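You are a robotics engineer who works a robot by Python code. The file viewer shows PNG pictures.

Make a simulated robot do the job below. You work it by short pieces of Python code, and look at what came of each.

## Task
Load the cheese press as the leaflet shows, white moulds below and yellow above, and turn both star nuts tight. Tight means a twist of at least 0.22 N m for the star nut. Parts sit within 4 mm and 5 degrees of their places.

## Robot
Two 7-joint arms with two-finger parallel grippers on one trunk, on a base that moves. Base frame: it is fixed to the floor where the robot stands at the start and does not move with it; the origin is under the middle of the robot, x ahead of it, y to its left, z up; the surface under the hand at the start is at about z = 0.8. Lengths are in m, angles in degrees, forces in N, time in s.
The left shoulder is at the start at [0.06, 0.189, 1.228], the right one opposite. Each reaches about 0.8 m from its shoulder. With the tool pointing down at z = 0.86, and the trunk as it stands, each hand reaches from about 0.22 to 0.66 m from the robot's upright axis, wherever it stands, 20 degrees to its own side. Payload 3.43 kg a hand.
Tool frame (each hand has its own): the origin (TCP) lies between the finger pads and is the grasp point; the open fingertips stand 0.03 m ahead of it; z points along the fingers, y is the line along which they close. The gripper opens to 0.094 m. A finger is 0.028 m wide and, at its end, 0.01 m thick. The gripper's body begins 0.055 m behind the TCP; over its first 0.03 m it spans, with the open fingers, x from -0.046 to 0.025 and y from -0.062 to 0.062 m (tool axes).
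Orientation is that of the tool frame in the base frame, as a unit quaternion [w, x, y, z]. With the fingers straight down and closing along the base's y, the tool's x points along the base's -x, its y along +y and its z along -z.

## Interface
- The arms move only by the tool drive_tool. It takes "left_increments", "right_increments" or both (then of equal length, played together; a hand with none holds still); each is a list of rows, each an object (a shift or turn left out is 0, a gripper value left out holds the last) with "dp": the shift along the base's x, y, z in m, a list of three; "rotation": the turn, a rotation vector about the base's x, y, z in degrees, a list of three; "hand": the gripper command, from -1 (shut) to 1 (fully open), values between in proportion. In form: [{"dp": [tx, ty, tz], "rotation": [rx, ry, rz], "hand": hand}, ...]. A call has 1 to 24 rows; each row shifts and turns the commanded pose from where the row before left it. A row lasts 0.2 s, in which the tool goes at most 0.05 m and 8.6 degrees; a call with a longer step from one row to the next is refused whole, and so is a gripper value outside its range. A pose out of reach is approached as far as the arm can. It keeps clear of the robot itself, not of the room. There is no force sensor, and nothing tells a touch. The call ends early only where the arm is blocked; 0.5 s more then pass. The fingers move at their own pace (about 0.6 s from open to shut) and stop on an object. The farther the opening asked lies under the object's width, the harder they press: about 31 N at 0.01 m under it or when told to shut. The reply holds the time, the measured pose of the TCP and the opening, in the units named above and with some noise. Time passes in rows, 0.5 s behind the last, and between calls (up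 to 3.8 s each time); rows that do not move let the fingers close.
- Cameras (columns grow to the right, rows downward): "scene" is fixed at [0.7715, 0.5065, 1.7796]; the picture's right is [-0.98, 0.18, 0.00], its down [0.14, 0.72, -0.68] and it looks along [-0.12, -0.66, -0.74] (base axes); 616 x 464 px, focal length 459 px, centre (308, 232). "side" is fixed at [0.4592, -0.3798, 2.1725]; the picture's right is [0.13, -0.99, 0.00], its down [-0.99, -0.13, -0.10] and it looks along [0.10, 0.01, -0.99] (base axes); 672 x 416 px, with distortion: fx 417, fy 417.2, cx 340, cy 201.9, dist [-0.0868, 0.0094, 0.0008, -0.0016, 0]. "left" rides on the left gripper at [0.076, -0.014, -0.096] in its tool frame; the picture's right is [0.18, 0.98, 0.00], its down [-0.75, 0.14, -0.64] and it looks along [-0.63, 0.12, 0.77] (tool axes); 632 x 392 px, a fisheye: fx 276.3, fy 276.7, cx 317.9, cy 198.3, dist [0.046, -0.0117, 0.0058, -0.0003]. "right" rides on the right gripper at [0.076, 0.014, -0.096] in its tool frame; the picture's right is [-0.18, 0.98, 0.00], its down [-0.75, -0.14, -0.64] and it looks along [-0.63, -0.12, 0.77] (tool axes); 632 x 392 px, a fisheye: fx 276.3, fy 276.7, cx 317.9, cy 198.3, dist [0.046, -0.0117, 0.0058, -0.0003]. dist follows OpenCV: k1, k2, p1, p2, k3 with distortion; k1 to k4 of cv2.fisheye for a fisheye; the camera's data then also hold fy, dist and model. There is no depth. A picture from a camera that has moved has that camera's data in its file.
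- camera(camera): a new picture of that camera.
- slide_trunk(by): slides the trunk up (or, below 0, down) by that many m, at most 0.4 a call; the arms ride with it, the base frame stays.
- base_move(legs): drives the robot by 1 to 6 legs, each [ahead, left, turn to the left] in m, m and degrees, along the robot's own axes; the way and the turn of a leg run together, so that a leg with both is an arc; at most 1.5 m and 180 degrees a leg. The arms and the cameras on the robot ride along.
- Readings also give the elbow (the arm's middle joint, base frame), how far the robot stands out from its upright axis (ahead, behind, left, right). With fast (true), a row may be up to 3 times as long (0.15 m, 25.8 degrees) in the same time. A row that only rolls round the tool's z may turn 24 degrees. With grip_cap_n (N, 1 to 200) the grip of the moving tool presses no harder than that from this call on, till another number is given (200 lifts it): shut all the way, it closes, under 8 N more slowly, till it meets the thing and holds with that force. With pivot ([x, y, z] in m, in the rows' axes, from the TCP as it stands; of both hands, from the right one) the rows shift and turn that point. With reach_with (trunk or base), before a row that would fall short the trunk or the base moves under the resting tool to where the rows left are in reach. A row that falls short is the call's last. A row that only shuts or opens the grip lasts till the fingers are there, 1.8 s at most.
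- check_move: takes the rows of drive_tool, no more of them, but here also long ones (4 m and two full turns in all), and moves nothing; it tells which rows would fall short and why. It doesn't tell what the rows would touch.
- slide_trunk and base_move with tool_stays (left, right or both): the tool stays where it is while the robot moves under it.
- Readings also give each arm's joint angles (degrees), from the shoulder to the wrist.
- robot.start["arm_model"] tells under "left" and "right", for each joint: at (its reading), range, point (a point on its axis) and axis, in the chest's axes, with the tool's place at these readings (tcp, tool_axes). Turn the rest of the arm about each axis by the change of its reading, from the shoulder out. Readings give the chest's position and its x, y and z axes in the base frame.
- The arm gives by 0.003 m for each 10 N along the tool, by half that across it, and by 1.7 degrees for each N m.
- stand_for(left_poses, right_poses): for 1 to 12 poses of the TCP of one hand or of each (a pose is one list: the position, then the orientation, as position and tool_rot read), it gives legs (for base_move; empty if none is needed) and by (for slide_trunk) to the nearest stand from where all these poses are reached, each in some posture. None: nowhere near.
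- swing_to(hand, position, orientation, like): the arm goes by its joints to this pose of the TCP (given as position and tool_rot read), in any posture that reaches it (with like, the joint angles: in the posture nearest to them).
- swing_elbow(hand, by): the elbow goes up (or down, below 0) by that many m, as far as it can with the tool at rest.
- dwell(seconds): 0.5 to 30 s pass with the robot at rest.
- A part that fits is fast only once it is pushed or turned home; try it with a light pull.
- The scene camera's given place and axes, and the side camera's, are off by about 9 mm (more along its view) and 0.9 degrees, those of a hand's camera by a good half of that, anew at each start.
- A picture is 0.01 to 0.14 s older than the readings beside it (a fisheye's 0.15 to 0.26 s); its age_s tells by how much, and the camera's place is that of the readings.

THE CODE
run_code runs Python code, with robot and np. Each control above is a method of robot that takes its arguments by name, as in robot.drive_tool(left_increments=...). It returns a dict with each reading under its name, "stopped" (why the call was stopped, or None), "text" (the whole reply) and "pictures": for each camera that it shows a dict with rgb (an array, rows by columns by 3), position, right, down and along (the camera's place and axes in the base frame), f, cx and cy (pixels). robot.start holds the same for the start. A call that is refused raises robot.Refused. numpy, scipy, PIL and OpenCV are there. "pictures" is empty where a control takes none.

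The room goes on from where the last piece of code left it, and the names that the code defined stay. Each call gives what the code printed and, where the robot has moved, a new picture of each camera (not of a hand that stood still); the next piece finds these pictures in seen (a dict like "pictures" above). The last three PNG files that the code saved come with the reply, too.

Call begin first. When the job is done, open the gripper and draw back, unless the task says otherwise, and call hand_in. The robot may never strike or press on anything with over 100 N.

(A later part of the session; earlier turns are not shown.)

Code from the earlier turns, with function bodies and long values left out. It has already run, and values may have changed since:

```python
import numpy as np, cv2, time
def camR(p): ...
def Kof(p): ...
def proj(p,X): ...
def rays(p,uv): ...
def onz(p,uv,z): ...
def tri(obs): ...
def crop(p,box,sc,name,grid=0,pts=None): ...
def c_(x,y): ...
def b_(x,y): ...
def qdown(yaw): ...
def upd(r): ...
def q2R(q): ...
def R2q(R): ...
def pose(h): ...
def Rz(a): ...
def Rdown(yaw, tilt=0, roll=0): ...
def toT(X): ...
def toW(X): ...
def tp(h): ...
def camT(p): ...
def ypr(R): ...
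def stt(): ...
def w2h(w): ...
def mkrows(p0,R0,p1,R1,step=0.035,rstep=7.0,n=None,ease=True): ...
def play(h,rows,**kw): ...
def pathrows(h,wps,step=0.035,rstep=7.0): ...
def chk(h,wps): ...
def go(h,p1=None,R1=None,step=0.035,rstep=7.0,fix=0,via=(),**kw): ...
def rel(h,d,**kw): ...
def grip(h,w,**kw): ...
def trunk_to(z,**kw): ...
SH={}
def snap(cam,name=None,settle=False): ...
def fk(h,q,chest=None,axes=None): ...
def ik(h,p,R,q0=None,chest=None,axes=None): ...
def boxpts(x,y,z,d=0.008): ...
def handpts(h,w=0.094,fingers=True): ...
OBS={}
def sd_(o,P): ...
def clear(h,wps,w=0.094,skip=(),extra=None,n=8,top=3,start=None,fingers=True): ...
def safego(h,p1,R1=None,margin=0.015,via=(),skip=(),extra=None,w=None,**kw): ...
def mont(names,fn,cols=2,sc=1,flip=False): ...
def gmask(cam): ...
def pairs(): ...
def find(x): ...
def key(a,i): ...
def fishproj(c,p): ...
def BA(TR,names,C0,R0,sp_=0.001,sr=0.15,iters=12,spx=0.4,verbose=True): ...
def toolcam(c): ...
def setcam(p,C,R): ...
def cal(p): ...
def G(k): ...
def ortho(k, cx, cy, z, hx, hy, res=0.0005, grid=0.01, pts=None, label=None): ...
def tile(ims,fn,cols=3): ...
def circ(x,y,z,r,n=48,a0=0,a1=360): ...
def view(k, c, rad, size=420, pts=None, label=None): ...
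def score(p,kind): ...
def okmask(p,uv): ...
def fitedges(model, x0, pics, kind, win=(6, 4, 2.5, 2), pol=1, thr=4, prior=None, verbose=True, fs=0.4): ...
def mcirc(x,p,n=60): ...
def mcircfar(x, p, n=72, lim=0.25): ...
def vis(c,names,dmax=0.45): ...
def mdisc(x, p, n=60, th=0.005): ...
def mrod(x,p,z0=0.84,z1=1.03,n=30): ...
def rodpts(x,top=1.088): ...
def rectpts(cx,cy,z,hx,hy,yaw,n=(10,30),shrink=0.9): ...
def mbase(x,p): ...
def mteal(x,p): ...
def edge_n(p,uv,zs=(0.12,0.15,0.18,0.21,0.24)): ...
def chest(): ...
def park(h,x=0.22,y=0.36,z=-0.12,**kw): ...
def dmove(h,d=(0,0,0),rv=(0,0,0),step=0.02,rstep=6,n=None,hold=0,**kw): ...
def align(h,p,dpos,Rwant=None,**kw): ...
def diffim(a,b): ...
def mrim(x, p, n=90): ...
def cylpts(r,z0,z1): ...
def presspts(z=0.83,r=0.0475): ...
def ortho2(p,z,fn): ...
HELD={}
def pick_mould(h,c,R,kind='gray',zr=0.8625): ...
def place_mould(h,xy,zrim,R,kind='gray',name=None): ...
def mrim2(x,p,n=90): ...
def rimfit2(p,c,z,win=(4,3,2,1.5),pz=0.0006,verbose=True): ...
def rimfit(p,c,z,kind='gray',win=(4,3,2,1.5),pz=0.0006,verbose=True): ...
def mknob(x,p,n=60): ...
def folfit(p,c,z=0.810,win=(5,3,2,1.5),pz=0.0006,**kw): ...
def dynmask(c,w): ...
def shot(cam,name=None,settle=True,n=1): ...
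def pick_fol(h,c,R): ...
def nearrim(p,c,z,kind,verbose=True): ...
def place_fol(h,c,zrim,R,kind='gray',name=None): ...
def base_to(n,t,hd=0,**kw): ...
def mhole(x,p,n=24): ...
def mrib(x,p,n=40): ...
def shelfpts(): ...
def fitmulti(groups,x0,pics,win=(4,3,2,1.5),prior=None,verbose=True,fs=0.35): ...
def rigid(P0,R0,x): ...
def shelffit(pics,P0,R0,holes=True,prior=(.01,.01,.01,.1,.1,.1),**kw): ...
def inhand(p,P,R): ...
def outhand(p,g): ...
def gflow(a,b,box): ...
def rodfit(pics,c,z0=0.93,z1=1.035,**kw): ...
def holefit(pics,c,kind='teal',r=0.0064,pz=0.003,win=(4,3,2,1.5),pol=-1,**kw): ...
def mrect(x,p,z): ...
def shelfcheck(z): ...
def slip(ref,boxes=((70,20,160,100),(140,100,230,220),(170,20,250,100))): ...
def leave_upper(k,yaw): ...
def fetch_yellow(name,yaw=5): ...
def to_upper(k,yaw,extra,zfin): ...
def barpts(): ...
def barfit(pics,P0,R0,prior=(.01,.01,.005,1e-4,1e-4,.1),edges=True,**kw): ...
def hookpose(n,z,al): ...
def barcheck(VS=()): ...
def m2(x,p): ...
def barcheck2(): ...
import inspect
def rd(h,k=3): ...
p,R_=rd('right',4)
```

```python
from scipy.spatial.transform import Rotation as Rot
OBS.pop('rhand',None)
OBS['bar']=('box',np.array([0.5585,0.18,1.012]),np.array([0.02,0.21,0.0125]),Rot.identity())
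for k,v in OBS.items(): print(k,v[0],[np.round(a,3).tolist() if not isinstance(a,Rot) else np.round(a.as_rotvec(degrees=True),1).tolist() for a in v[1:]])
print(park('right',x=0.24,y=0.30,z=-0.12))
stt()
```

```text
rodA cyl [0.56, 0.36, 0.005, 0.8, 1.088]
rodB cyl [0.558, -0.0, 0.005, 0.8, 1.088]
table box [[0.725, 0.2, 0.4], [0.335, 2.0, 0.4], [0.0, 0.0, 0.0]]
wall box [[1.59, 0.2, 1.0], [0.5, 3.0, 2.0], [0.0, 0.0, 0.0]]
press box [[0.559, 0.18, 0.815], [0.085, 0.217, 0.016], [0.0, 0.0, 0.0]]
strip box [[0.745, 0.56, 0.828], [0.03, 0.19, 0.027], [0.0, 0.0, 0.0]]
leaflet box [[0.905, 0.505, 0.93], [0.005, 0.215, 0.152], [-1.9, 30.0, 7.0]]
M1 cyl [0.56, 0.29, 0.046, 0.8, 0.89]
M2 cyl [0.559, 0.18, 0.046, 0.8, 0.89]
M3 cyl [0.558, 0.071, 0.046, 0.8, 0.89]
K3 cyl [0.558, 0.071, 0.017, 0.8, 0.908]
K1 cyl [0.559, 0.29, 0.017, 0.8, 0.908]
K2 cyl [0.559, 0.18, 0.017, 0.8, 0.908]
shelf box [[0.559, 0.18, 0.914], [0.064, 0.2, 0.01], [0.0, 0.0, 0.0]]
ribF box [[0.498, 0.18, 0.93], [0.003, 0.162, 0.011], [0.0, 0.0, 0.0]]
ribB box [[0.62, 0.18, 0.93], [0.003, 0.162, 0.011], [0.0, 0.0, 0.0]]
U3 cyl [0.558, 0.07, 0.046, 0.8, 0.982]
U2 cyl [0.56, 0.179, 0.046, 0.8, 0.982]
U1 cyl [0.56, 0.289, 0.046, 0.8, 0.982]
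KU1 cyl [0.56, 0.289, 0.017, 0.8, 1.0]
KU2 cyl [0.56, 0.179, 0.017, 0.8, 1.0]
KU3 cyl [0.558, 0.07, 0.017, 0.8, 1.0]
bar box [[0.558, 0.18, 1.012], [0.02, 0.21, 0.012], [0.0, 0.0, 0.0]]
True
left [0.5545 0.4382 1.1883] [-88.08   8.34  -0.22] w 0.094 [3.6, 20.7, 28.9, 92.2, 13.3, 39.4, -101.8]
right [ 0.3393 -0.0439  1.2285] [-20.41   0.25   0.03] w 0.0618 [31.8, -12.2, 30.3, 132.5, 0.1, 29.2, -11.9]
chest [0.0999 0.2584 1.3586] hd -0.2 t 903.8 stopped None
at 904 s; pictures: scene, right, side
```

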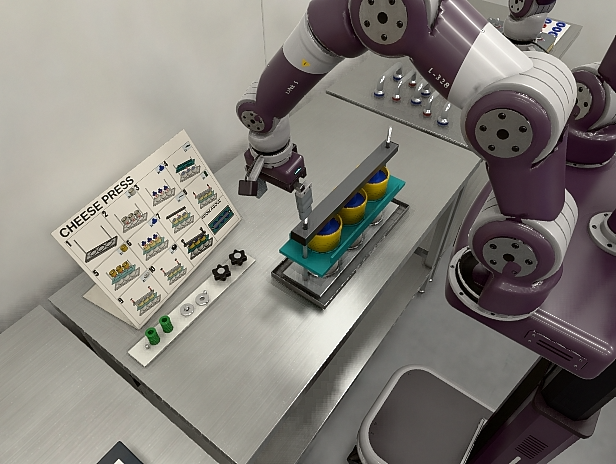

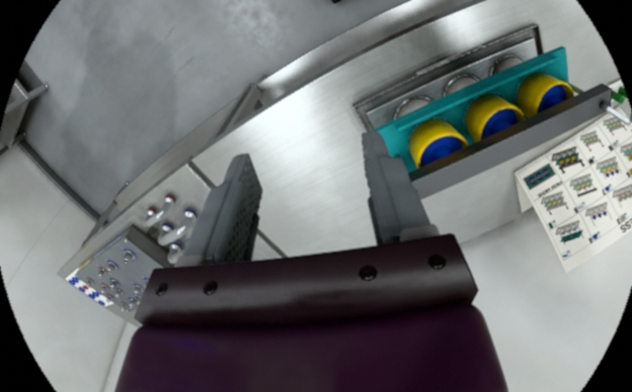

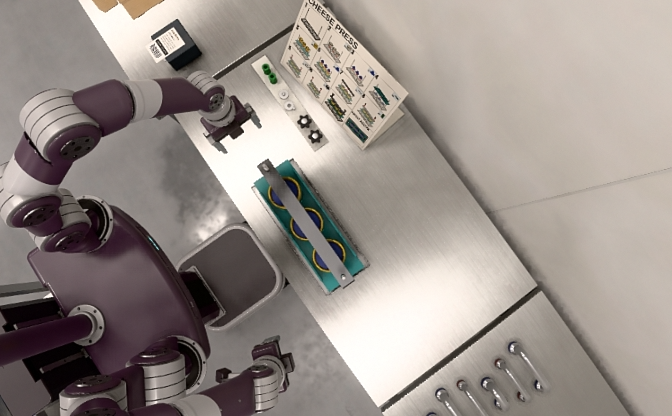

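```python
print(safego('left',np.array([0.50,0.47,1.22]),Rdown(-60)))
base_to(0.10,0.48,0); base_to(0.172,0.48,0); trunk_to(1.24); stt()
print(safego('left',np.array([0.70,0.70,0.98]),Rdown(-60)))
p=shot('left','S0',n=3); stt()
tile([view(p,[0.745,0.63,0.83],0.12,700)],'a.png')
```

```text
True
left [0.5703 0.695  1.1116] [-59.83  -0.     0.  ] w 0.094 [4.7, 7.5, 29.1, 104.3, -0.1, 39.1, -64.1]
right [0.4086 0.1786 1.1204] [-20.16   0.32  -0.06] w 0.0618 [31.7, -13.5, 29.9, 131.9, 0.0, 31.3, -11.7]
chest [0.169  0.4802 1.2414] hd -0.4 t 914.7 stopped None
True
left [0.6987 0.6976 0.9783] [-59.83  -0.14  -0.18] w 0.094 [3.8, 45.1, 25.2, 71.2, -0.1, 38.5, -63.2]
right [0.41   0.1778 1.12  ] [-20.16   0.32  -0.06] w 0.0618 [31.7, -13.5, 30.0, 132.0, 0.0, 31.2, -11.8]
chest [0.1707 0.4802 1.241 ] hd -0.4 t 917.1 stopped None
at 917 s; pictures: scene, right, left, side, a.png
```

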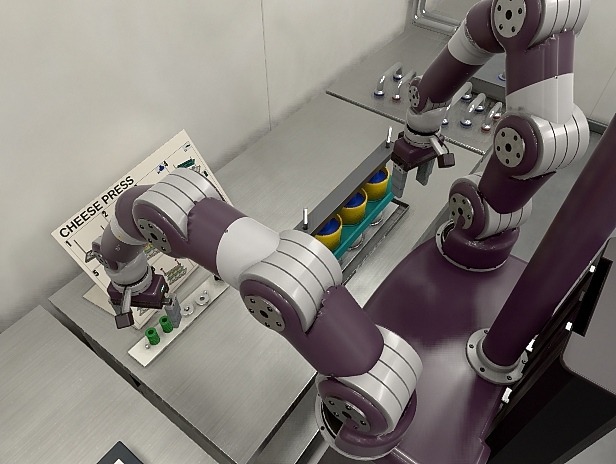

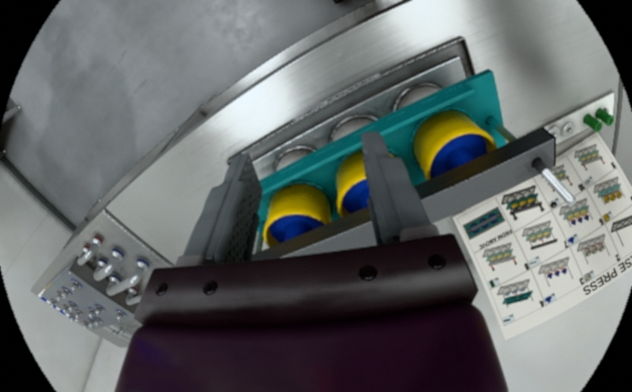

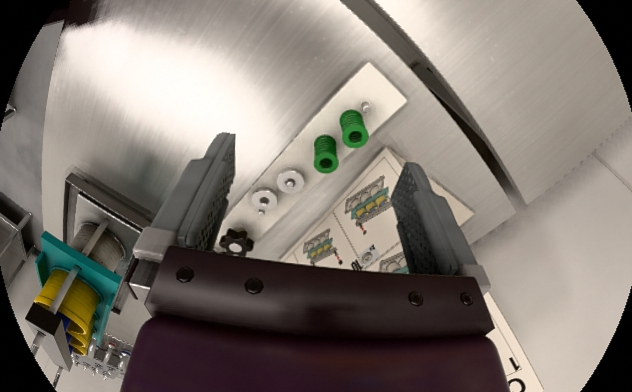

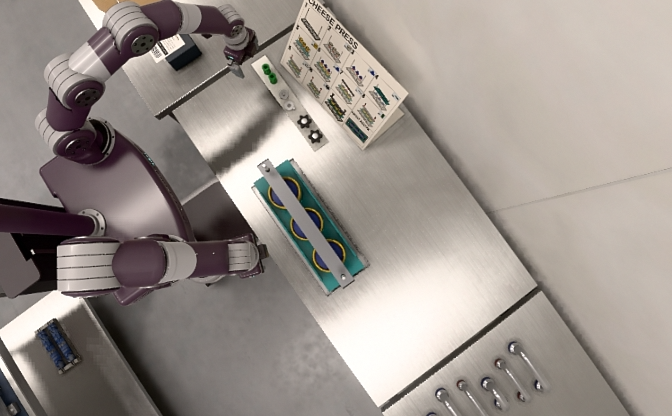

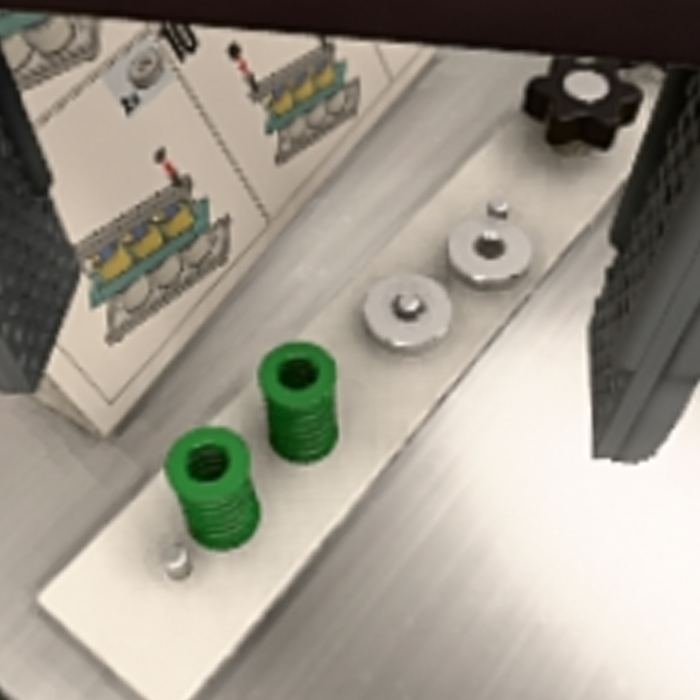

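```python
for nm,pos,yaw in [('S1',(0.735,0.665,0.925),-85),('S2',(0.72,0.66,0.92),0),('S3',(0.725,0.57,0.92),10),('S4',(0.735,0.60,0.925),60)]:
    print(nm,safego('left',np.array(pos),Rdown(yaw)))
    shot('left',nm,n=3)
stt()
tile([view(SH[k],[0.745,0.678,0.835],0.055,520,label=k) for k in ['S1','S2','S4']]+[view(SH[k],[0.742,0.572,0.815],0.055,520,label=k) for k in ['S1','S3','S2']],'a.png')
```

```text
S1 True
S2 True
S3 True
S4 True
left [0.735  0.6008 0.9247] [59.74  0.24  0.09] w 0.094 [-7.5, 61.0, 20.2, 56.5, -0.5, 42.1, 68.0]
right [0.4102 0.1767 1.1193] [-20.16   0.32  -0.06] w 0.0618 [31.9, -13.5, 29.9, 132.0, 0.0, 31.2, -12.0]
chest [0.1708 0.4797 1.241 ] hd -0.4 t 927.3 stopped None
at 927 s; pictures: scene, left, side, a.png
```

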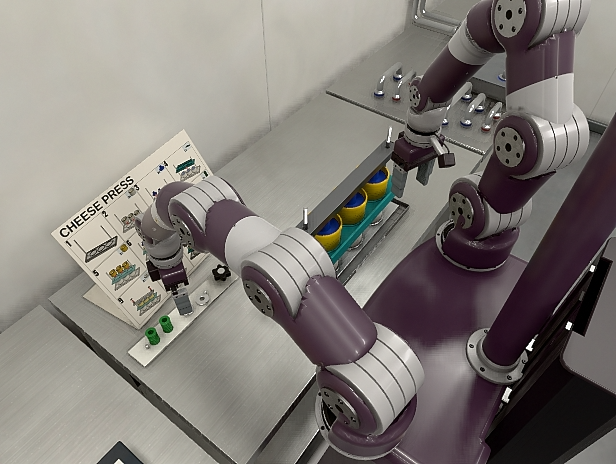

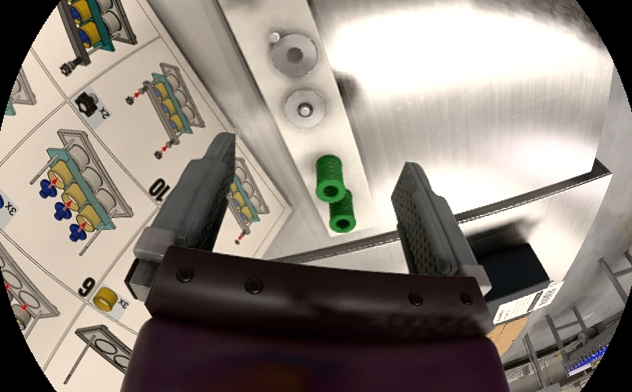

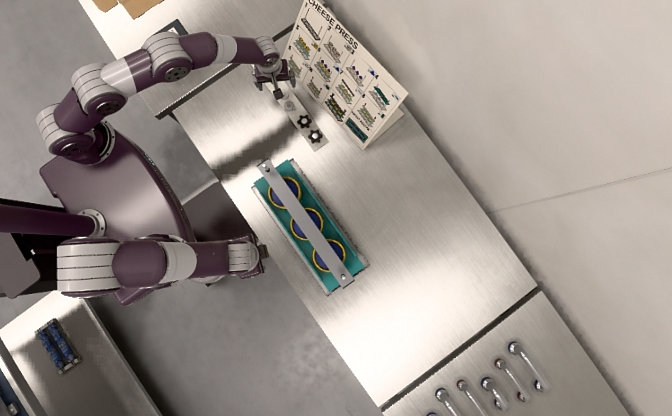

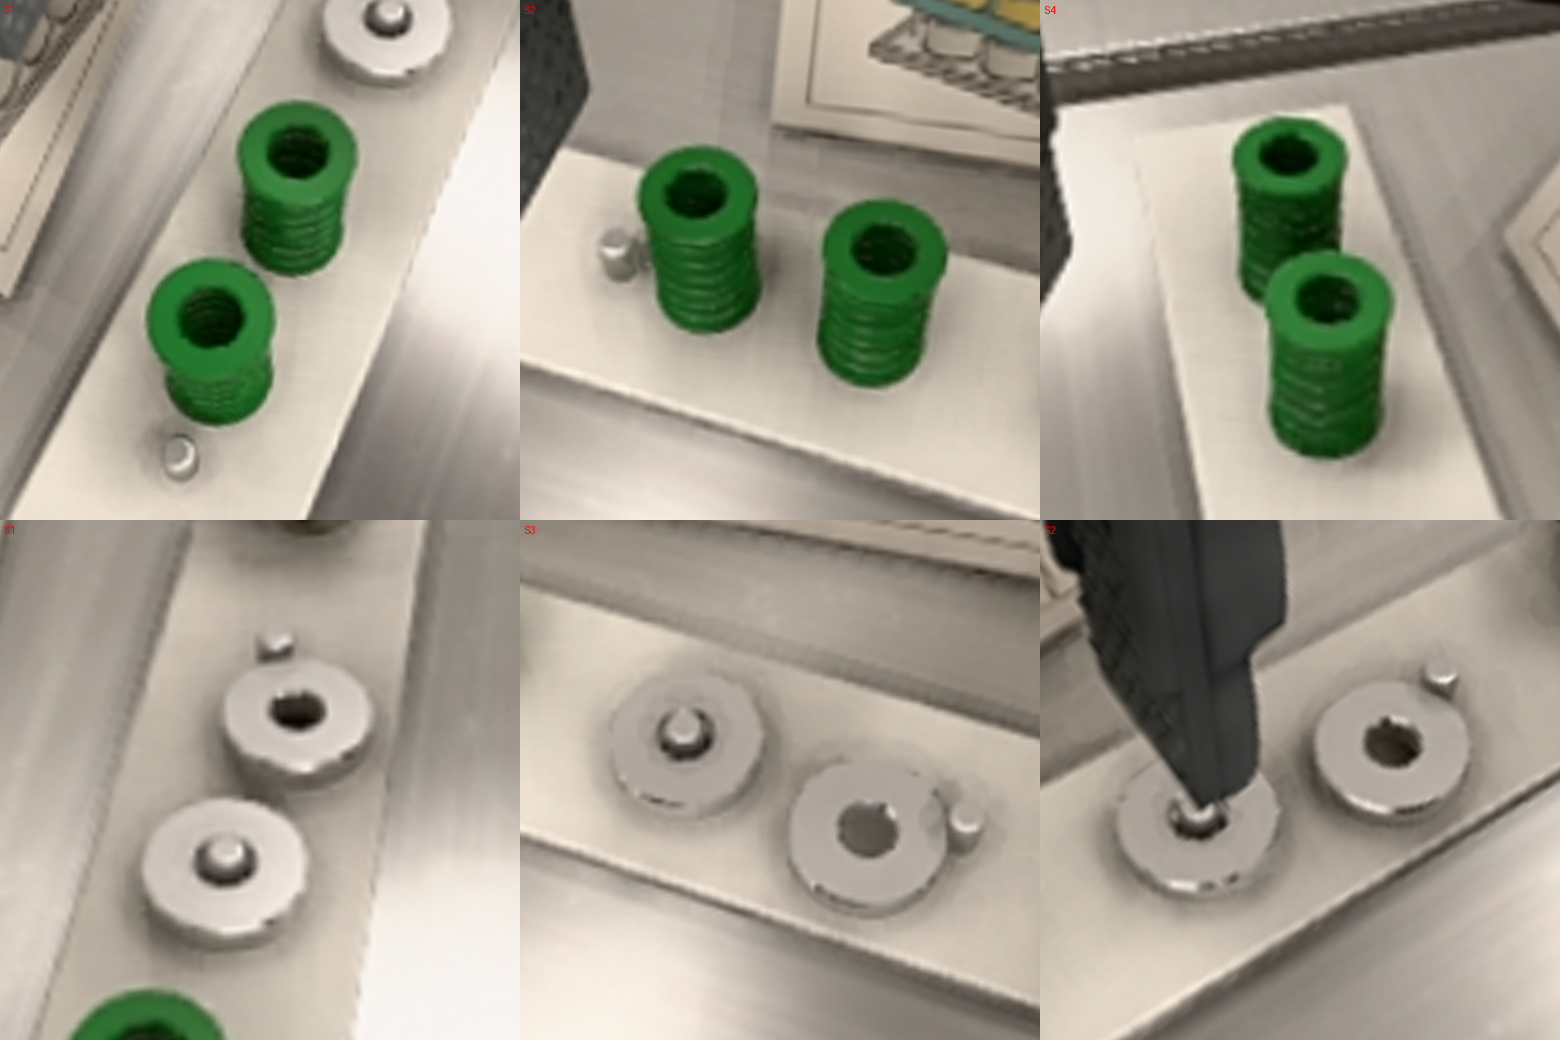

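```python
def ring(c,r,n=60,R=None):
    a=np.linspace(0,2*np.pi,n,endpoint=False); N=np.c_[np.cos(a),np.sin(a),0*a]
    if R is not None: N=R.apply(N)
    return np.array(c)+r*N,N
def facing(P,N,p):
    v=p['position']-P; v[:,2]=0; v/=np.linalg.norm(v,axis=1)[:,None]; return (v*N).sum(1)
def sp_top(x,p):
    P,N=ring(x[:3],x[3]); return P,P+N*0.0005,facing(P,N,p)<0.1
def sp_in(x,p):
    P,N=ring(x[:3],x[4],30); return P,P+N*0.0005
def sp_bot(x,p):
    P,N=ring([x[0],x[1],x[5]],x[3]); return P,P+N*0.0005,facing(P,N,p)>0.2
def springfit(pics,c,prior=None,verbose=True,win=(5,3,2,1.5),x0=None):
    return fitmulti([(sp_top,'green',1,4),(sp_in,'gray',-1,2),(sp_bot,'green',1,4)],x0 if x0 is not None else [c[0],c[1],0.853,0.011,0.006,0.81],pics,prior=prior,verbose=verbose,win=win)
g1=springfit(['S0','S1','S2','S3','S4'],(0.7472,0.6979)); g2=springfit(['S0','S1','S2','S3','S4'],(0.7466,0.6579))
def sppts(x): return np.vstack([ring(x[:3],x[3],24)[0],ring(x[:3],x[4],12)[0],ring([x[0],x[1],x[5]],x[3],24)[0]])
def wa_top(x,p):
    P,N=ring(x[:3],x[3]); return P,P+N*0.0005,facing(P,N,p)<0.1
def wa_in(x,p):
    P,N=ring(x[:3],x[4],30); return P,P+N*0.0005
w1=fitmulti([(wa_top,'gray',0,1.5),(wa_in,'gray',-1,3)],[0.745,0.5968,0.816,0.016,0.006],['S0','S1','S3','S4'],win=(4,3,2,1.5))
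w2=fitmulti([(wa_top,'gray',0,1.5),(wa_in,'gray',-1,3)],[0.7375,0.5523,0.816,0.016,0.006],['S0','S1','S2','S3','S4'],win=(4,3,2,1.5))
def wapts(x,zb=0.81): return np.vstack([ring(x[:3],x[3],24)[0],ring(x[:3],x[4],12)[0],ring([x[0],x[1],zb],x[3],24)[0]])
tile([view(SH[k],[0.745,0.678,0.835],0.045,520,label=k,pts=np.vstack([sppts(g1),sppts(g2)])) for k in ['S1','S2','S4']]+[view(SH[k],[0.742,0.572,0.815],0.045,520,label=k,pts=np.vstack([wapts(w1,g1[5]),wapts(w2,g1[5])])) for k in ['S1','S3','S2']],'a.png')
```

```text
fit [0.7469 0.697  0.8473 0.012  0.0064 0.8087] n [34, 36, 34, 5, 33, 30, 30, 30, 0, 30, 24, 22, 24, 12, 8] med 0.4
  fit [0.7457 0.6568 0.8474 0.012  0.0062 0.8086] n [34, 34, 34, 0, 34, 30, 30, 30, 0, 30, 24, 24, 24, 22, 24] med 0.36
  fit [0.7453 0.5946 0.8162 0.0158 0.0065] n [33, 33, 28, 31, 28, 30, 28, 30] med 0.29
  fit [0.7371 0.5511 0.8156 0.0166 0.0061] n [30, 31, 35, 31, 36, 30, 30, 29, 30, 29] med 0.4
at 927 s; pictures: a.png
```

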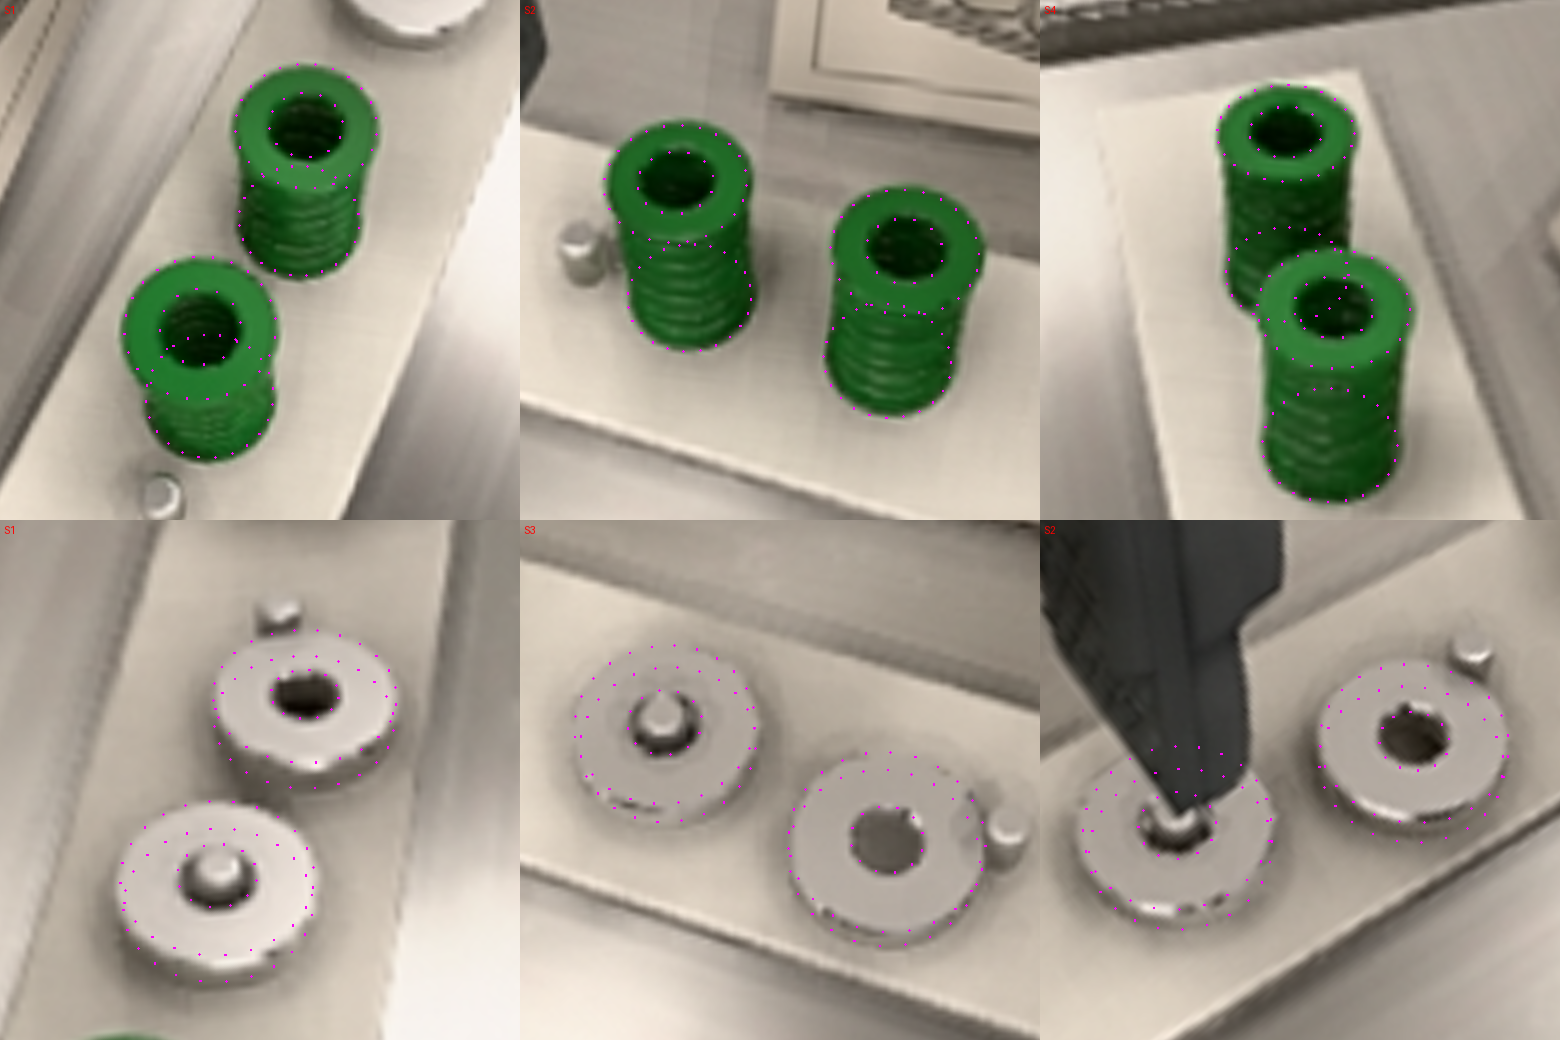

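```python
OBS.pop('strip',None)
OBS['strip']=('box',np.array([0.745,0.56,0.804]),np.array([0.027,0.195,0.0045]),Rot.identity())
OBS['G1']=('cyl',g1[0],g1[1],0.012,0.8,0.8475); OBS['G2']=('cyl',g2[0],g2[1],0.012,0.8,0.8475)
OBS['Wa1']=('cyl',w1[0],w1[1],0.0165,0.8,0.82); OBS['Wa2']=('cyl',w2[0],w2[1],0.0165,0.8,0.817)
OBS['N1']=('cyl',0.7446,0.4715,0.027,0.8,0.84); OBS['N2']=('cyl',0.7438,0.4099,0.027,0.8,0.84)
grip('left',0.05)
print(safego('left',np.array([0.73,0.68,0.93]),Rdown(-90)))
print(safego('left',np.array([g1[0],g1[1],0.895]),Rdown(-90),margin=0.01))
p=shot('left','S5',n=3)
x=springfit([p],None,x0=g1,prior=[0.01,0.01,0.0003,0.0001,0.0002,0.0003]); print(x-g1, p['tcp'],ypr(p['R']))
tile([view(p,[g1[0],g1[1],0.835],0.04,520,pts=sppts(x))],'a.png'); stt()
```

```text
True
True
  fit [0.7463 0.6972 0.8473 0.0121 0.0065 0.8087] n [27, 30, 23] med 0.13
[-0.0006  0.0002  0.      0.0002  0.0002  0.    ] [0.7467 0.6972 0.8932] [-89.8868  -0.2287  -0.0277]
left [0.7462 0.6967 0.892 ] [-89.82  -0.26  -0.02] w 0.0503 [3.2, 68.0, 18.5, 51.0, -0.3, 42.4, -92.6]
right [0.4102 0.177  1.1194] [-20.16   0.32  -0.06] w 0.0618 [31.9, -13.5, 29.9, 132.0, 0.0, 31.2, -12.0]
chest [0.1709 0.4802 1.241 ] hd -0.4 t 935.6 stopped None
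at 936 s; pictures: scene, left, side, a.png
```

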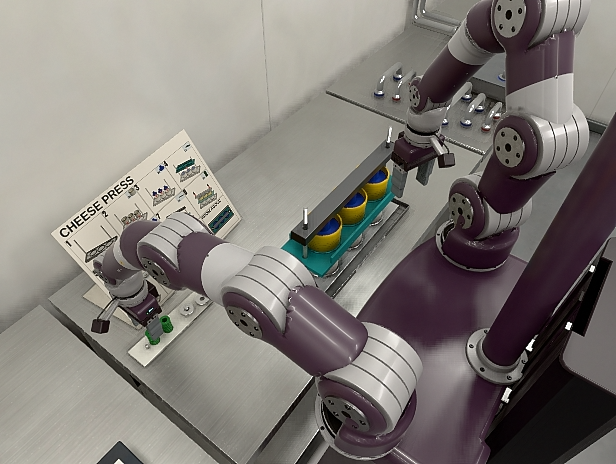

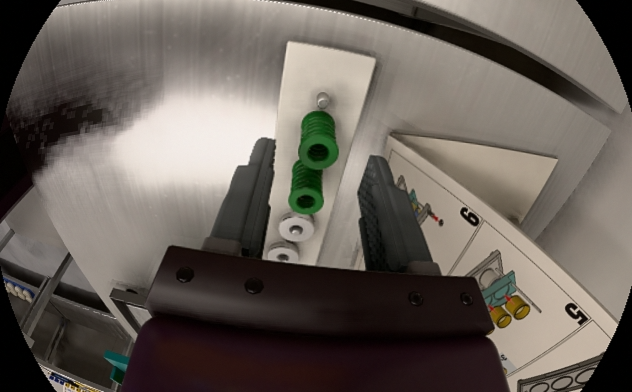

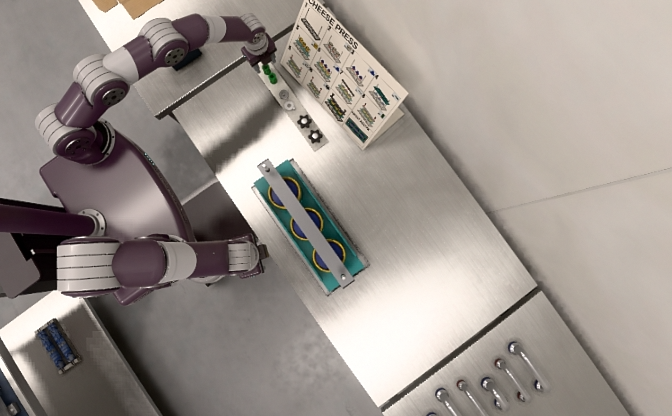

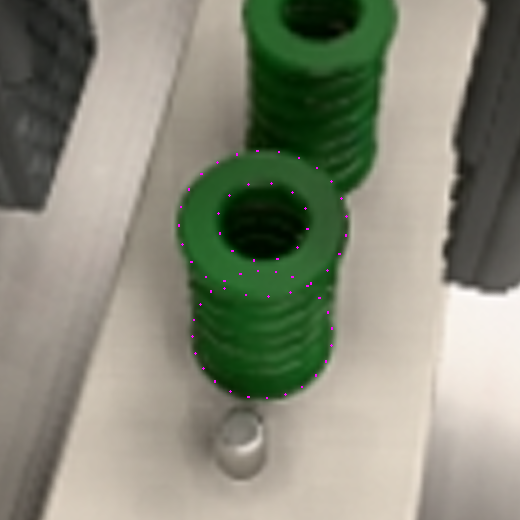

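```python
d=np.array([x[0],x[1],0.846])-p['tcp']; print(d)
print(dmove('left',d,rv=(Rdown(-90)*p['R'].inv()).as_rotvec(degrees=True),step=0.012))
p=shot('left','S6',n=3); x=springfit([p],None,x0=x,prior=[0.01,0.01,0.001,0.0001,0.0002,0.001]); print(x,p['tcp'],x[:2]-p['tcp'][:2])
if np.abs(x[:2]-p['tcp'][:2]).max()<0.002:
    grip('left',0.0,grip_cap_n=15); dmove('left',(0,0,0),n=3)
    p=shot('left','S7',n=3); x7=springfit([p],None,x0=x,prior=[0.01,0.01,0.001,0.0001,0.0002,0.001]); print(p['w'],x7,p['tcp'])
    dmove('left',(0,0,0.02),step=0.006); dmove('left',(0,0,0.06),step=0.02)
    q=shot('left','S8',n=3)
    off=q['tcp']-p['tcp']; x8=springfit([q],None,x0=x7+np.r_[off,0,0,off[2]],prior=[0.01,0.01,0.001,0.0001,0.0002,0.001]); print(q['w'],x8,q['tcp'])
    tile([view(p,[x7[0],x7[1],0.835],0.04,520,pts=sppts(x7)),view(q,[x8[0],x8[1],x8[2]-0.015],0.04,520,pts=sppts(x8))],'a.png')
stt()
```

```text
[-0.0004 -0.     -0.0472]
True
  fit [0.7473 0.6975 0.8481 0.0117 0.0068 0.8081] n [29, 26, 23] med 0.23
[0.7473 0.6975 0.8481 0.0117 0.0068 0.8081] [0.748  0.6974 0.8461] [-0.0007  0.0001]
  fit [0.7486 0.6971 0.8481 0.0117 0.0068 0.808 ] n [12, 20, 18] med 0.17
0.0245 [0.7486 0.6971 0.8481 0.0117 0.0068 0.808 ] [0.7487 0.6973 0.8464]
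  fit [0.7464 0.6978 0.9286 0.0114 0.0068 0.8879] n [15, 21, 13] med 0.13
0.0245 [0.7464 0.6978 0.9286 0.0114 0.0068 0.8879] [0.7464 0.6978 0.9268]
left [0.746  0.6975 0.927 ] [-89.82  -0.     0.  ] w 0.0245 [3.4, 62.5, 19.1, 54.5, 0.0, 43.9, -92.9]
right [0.4101 0.1771 1.1194] [-20.16   0.32  -0.06] w 0.0618 [31.9, -13.5, 29.9, 132.1, 0.0, 31.2, -12.0]
chest [0.1709 0.4802 1.241 ] hd -0.4 t 943.3 stopped None
at 943 s; pictures: scene, left, side, a.png
```

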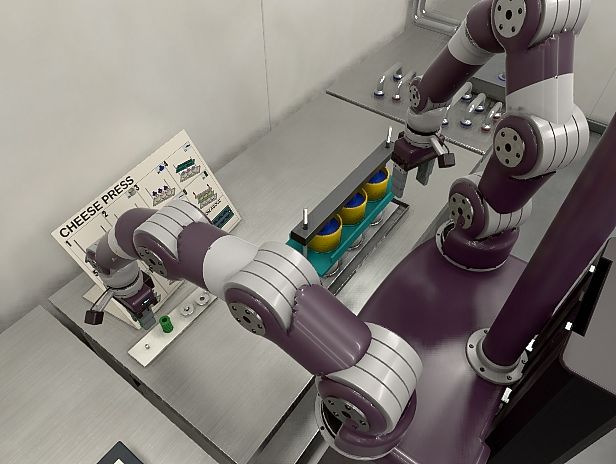

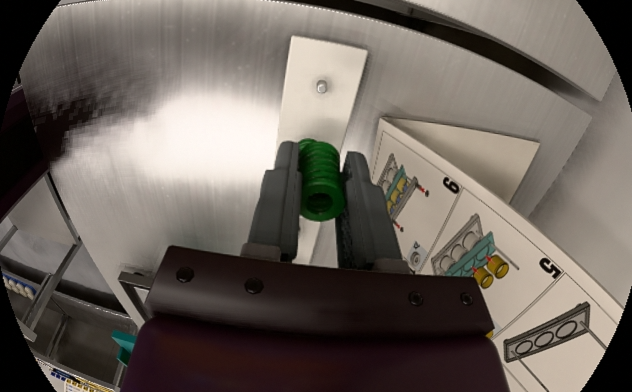

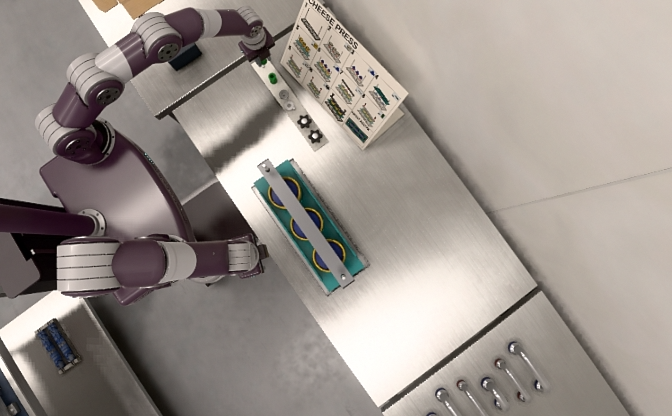

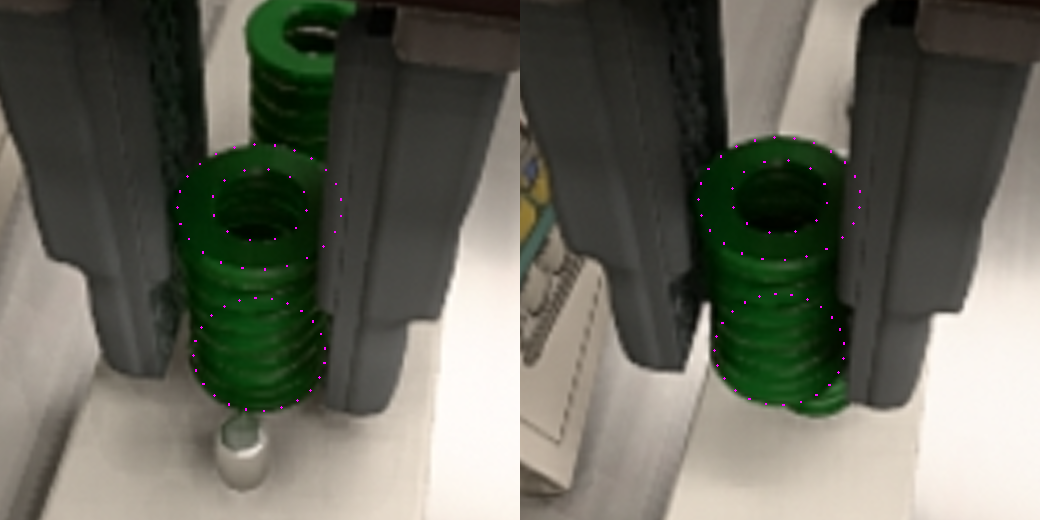

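```python
OBS.pop('G1')
gS=q['R'].inv().apply(np.array([x8[0],x8[1],x8[5]])-q['tcp']); print('bottom in tool',gS, p['R'].inv().apply(np.array([x7[0],x7[1],x7[5]])-p['tcp']))
print(safego('left',np.array([0.66,0.62,1.08]),Rdown(-90)))
trunk_to(1.35)
print(safego('left',np.array([0.5595,0.3597,1.18]),Rdown(-90)))
p=shot('left','RA0',n=3); stt()
RODA=np.array([0.5595,0.3597]); RODB=np.array([0.5581,-0.0003])
def rodpts(c,zt=1.088): return np.vstack([ring([c[0],c[1],zt],0.0049,16)[0],ring([c[0],c[1],1.04],0.0049,16)[0],ring([c[0],c[1],1.0245],0.0064,16)[0]])
tile([view(p,[0.5595,0.3597,1.065],0.035,700,pts=rodpts(RODA))],'a.png')
```

```text
bottom in tool [0.     0.     0.0389] [-0.0002 -0.0001  0.0385]
True
True
left [0.5592 0.3603 1.1807] [-89.67  -0.38   0.28] w 0.0245 [-42.9, 30.9, 23.9, 79.1, -0.4, 46.1, -46.3]
right [0.4102 0.1766 1.2299] [-20.16   0.25   0.03] w 0.0618 [31.8, -13.4, 29.7, 132.0, 0.0, 31.4, -11.9]
chest [0.17   0.4782 1.3495] hd -0.4 t 950.3 stopped None
at 950 s; pictures: scene, right, left, side, a.png
```

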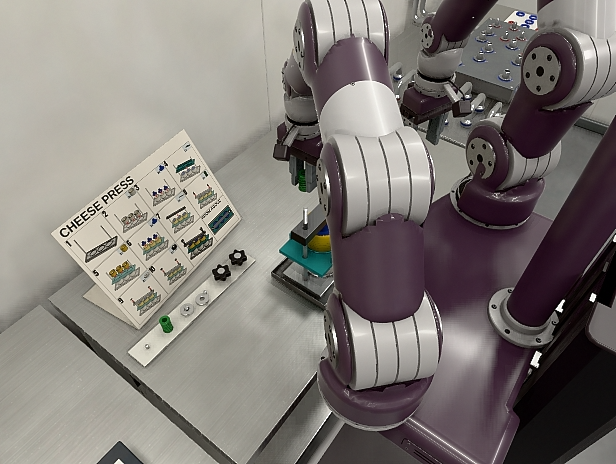

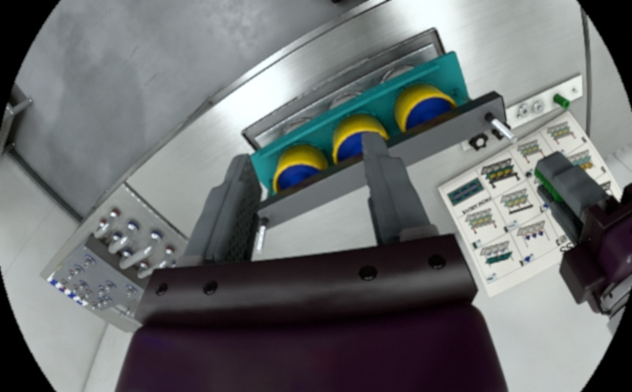

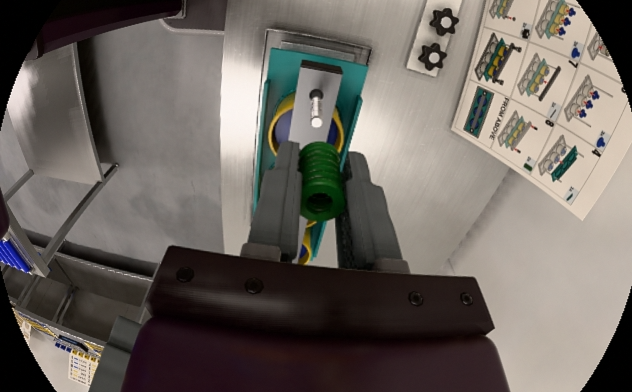

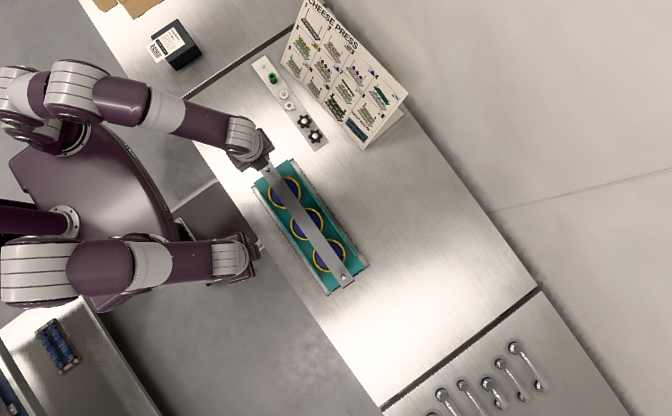

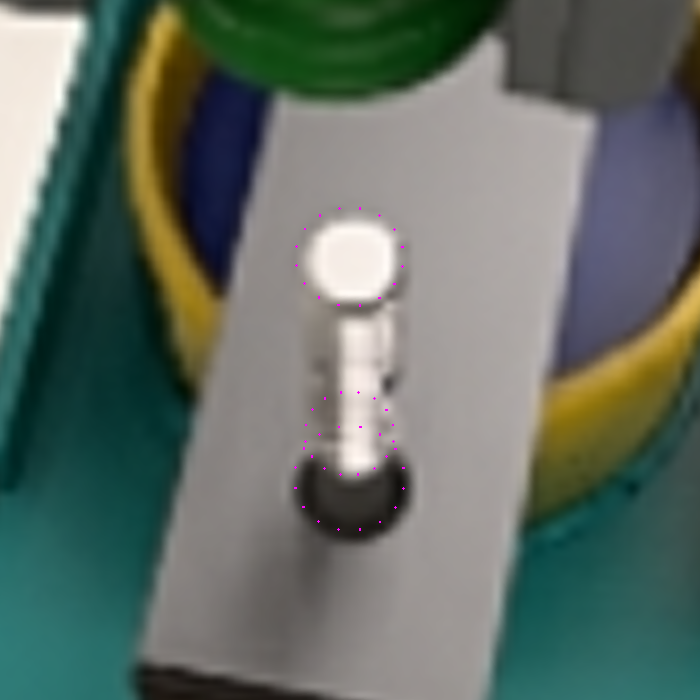

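```python
def m_rodtop(x,p):
    P,N=ring(x[:3],x[3],32); return P,P+N*0.0005
def rodtop(p,c,z=1.088,pol=1,verbose=True,win=(3,2,1.5)):
    return fitmulti([(m_rodtop,'gray',pol,4)],[c[0],c[1],z,0.0043],[p],prior=[0.01,0.01,0.00005,0.0005],win=win,verbose=verbose)
def axis_off(p,g,c,z=1.088):
    # offset of target c from the held part's axis, at height z
    b=p['tcp']+p['R'].apply(g); ax=p['R'].apply([0,0,1]); s=(z-b[2])/ax[2]; return np.array(c[:2])-(b+s*ax)[:2], b[2]
xr=rodtop(p,RODA); print(axis_off(p,gS,xr))
o,_=axis_off(p,gS,xr)
dmove('left',(0,0,-0.022),rv=(Rdown(-90)*p['R'].inv()).as_rotvec(degrees=True),step=0.008)
offs=[]
for i in range(4):
    dmove('left',(0,0,0),n=1); p=shot('left','RA1',n=2,settle=False); xr=rodtop(p,RODA); o,zb=axis_off(p,gS,xr); offs.append(o); print(o,zb,ypr(p['R']))
print(np.mean(offs,0))
tile([view(p,[0.5595,0.3597,1.075],0.03,700,pts=np.vstack([rodpts(xr),ring(p['tcp']+p['R'].apply(gS),0.012,24)[0]]))],'a.png')
```

```text
fit [0.5592 0.36   1.088  0.004 ] n [32] med 0.09
(array([-0.0011, -0.0014]), np.float64(1.1424327040943114))
  fit [0.559 0.36  1.088 0.004] n [32] med 0.08
[-0.0003 -0.0001] 1.121110871086162 [-90.2741   0.4147   0.009 ]
  fit [0.5591 0.36   1.088  0.004 ] n [32] med 0.08
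[-0.0002 -0.0001] 1.1211642037351999 [-90.2694   0.4202   0.0059]
  fit [0.5591 0.36   1.088  0.004 ] n [32] med 0.09
[-0.0003 -0.0001] 1.1212623459114295 [-90.2714   0.4173   0.0066]
  fit [0.5591 0.36   1.088  0.004 ] n [32] med 0.06
[-0.0003 -0.0001] 1.1212636188253504 [-90.2685   0.4192   0.0068]
[-0.0003 -0.0001]
at 953 s; pictures: scene, left, side, a.png
```

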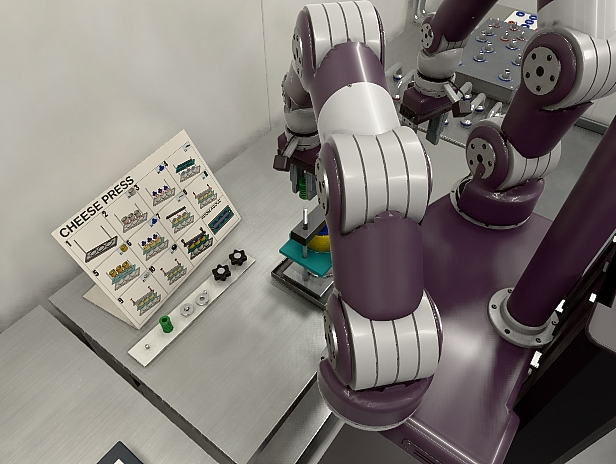

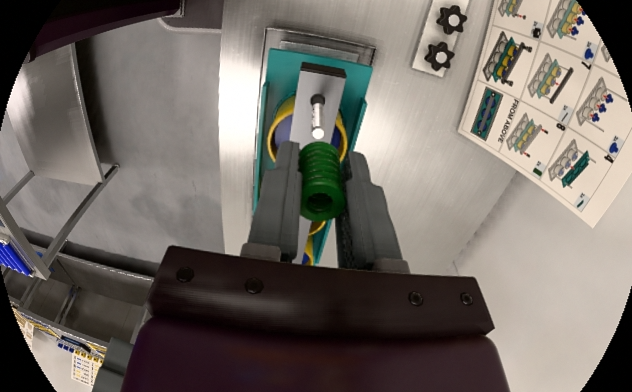

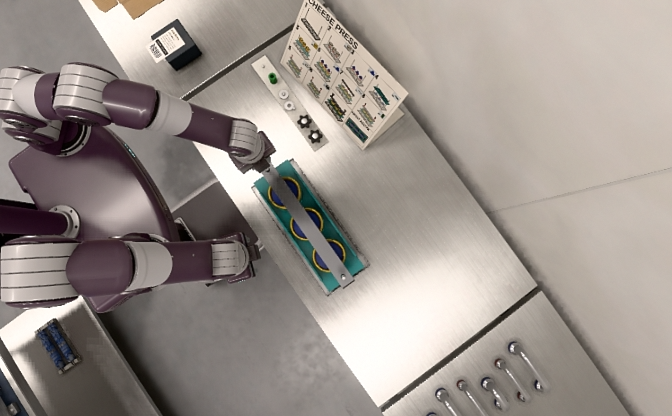

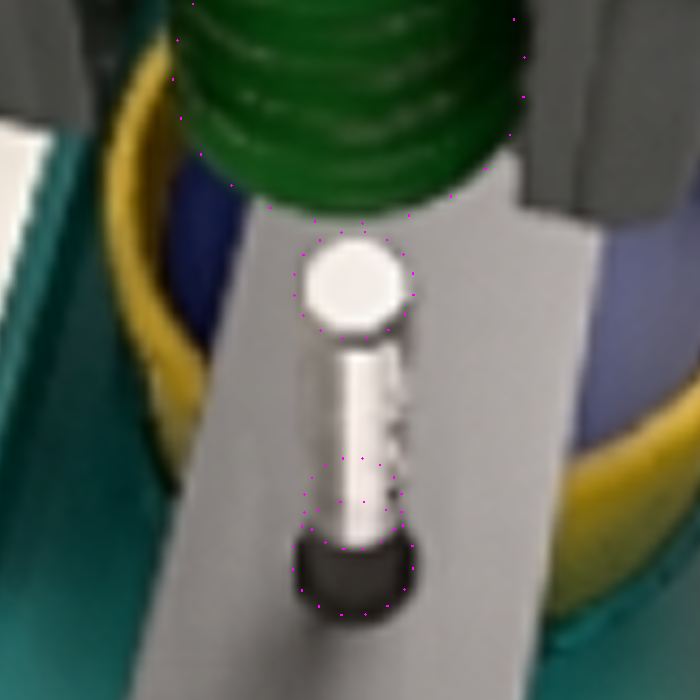

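```python
def descend(h,g,z_end,steps,tol=0.002,c=None,verbose=True):
    # steps: function of current bottom z -> step length
    p=shot(h,settle=False); z0=[(p['tcp']+p['R'].apply(g))[2]]; zc=z0[0]; bias=[0.0]
    while zc>z_end+1e-4:
        st=min(steps(zc),zc-z_end); ok=dmove(h,(0,0,-st),step=0.006,hold=1); zc-=st
        p=shot(h,settle=False); b=p['tcp']+p['R'].apply(g); e=b[2]-zc-np.median(bias)
        if verbose: print(ok,b,round(zc,4),'err',round(e*1000,1),None if c is None else np.round((b[:2]-c[:2])*1000,1),ypr(p['R']).round(2),p['w'])
        if not ok or e>tol: return False
        bias.append(b[2]-zc)
    return True
b=p['tcp']+p['R'].apply(gS); print(b,xr)
dmove('left',(xr[0]-b[0],xr[1]-b[1],-0.012),step=0.006)
ok=descend('left',gS,1.078,lambda z: 0.008 if z>1.099 else 0.0025,c=xr)
p=shot('left','RA2',n=3); off=p['tcp']-q['tcp']; x9=springfit([p],None,x0=x8+np.r_[off,0,0,off[2]],prior=[0.01,0.01,0.001,0.0001,0.0002,0.001]); print(p['R'].inv().apply(np.array([x9[0],x9[1],x9[5]])-p['tcp']))
tile([view(p,[0.5595,0.3597,1.075],0.04,700,pts=np.vstack([rodpts(xr),sppts(x9)]))],'a.png')
```

```text
[0.5594 0.3603 1.1213] [0.5591 0.36   1.088  0.004 ]
True [0.5597 0.3595 1.1008] 1.1001 err 0.8 [ 0.6 -0.5] [-90.21   0.38  -0.03] 0.0245
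True [0.5593 0.3603 1.0931] 1.0921 err 0.7 [0.2 0.3] [-90.24   0.34   0.01] 0.0245
True [0.5591 0.3583 1.0905] 1.0896 err 0.1 [ 0.  -1.7] [-90.25   0.4    0.02] 0.0245
True [0.5603 0.3593 1.0874] 1.0871 err -0.5 [ 1.2 -0.6] [-90.21   0.34  -0.  ] 0.0245
True [0.5597 0.3595 1.0854] 1.0846 err 0.1 [ 0.6 -0.5] [-90.24   0.4    0.06] 0.0244
True [0.5598 0.3594 1.0831] 1.0821 err 0.2 [ 0.7 -0.6] [-90.22   0.47   0.06] 0.0244
True [0.5604 0.3589 1.0803] 1.0796 err -0.1 [ 1.3 -1.1] [-90.28   0.45   0.02] 0.0244
True [0.5597 0.3598 1.0784] 1.078 err -0.4 [ 0.6 -0.2] [-90.21   0.41   0.02] 0.0244
  fit [0.5599 0.36   1.1194 0.0114 0.0069 1.0789] n [10, 18, 18] med 0.13
[0.0002 0.0003 0.0386]
at 960 s; pictures: scene, left, side, a.png
```

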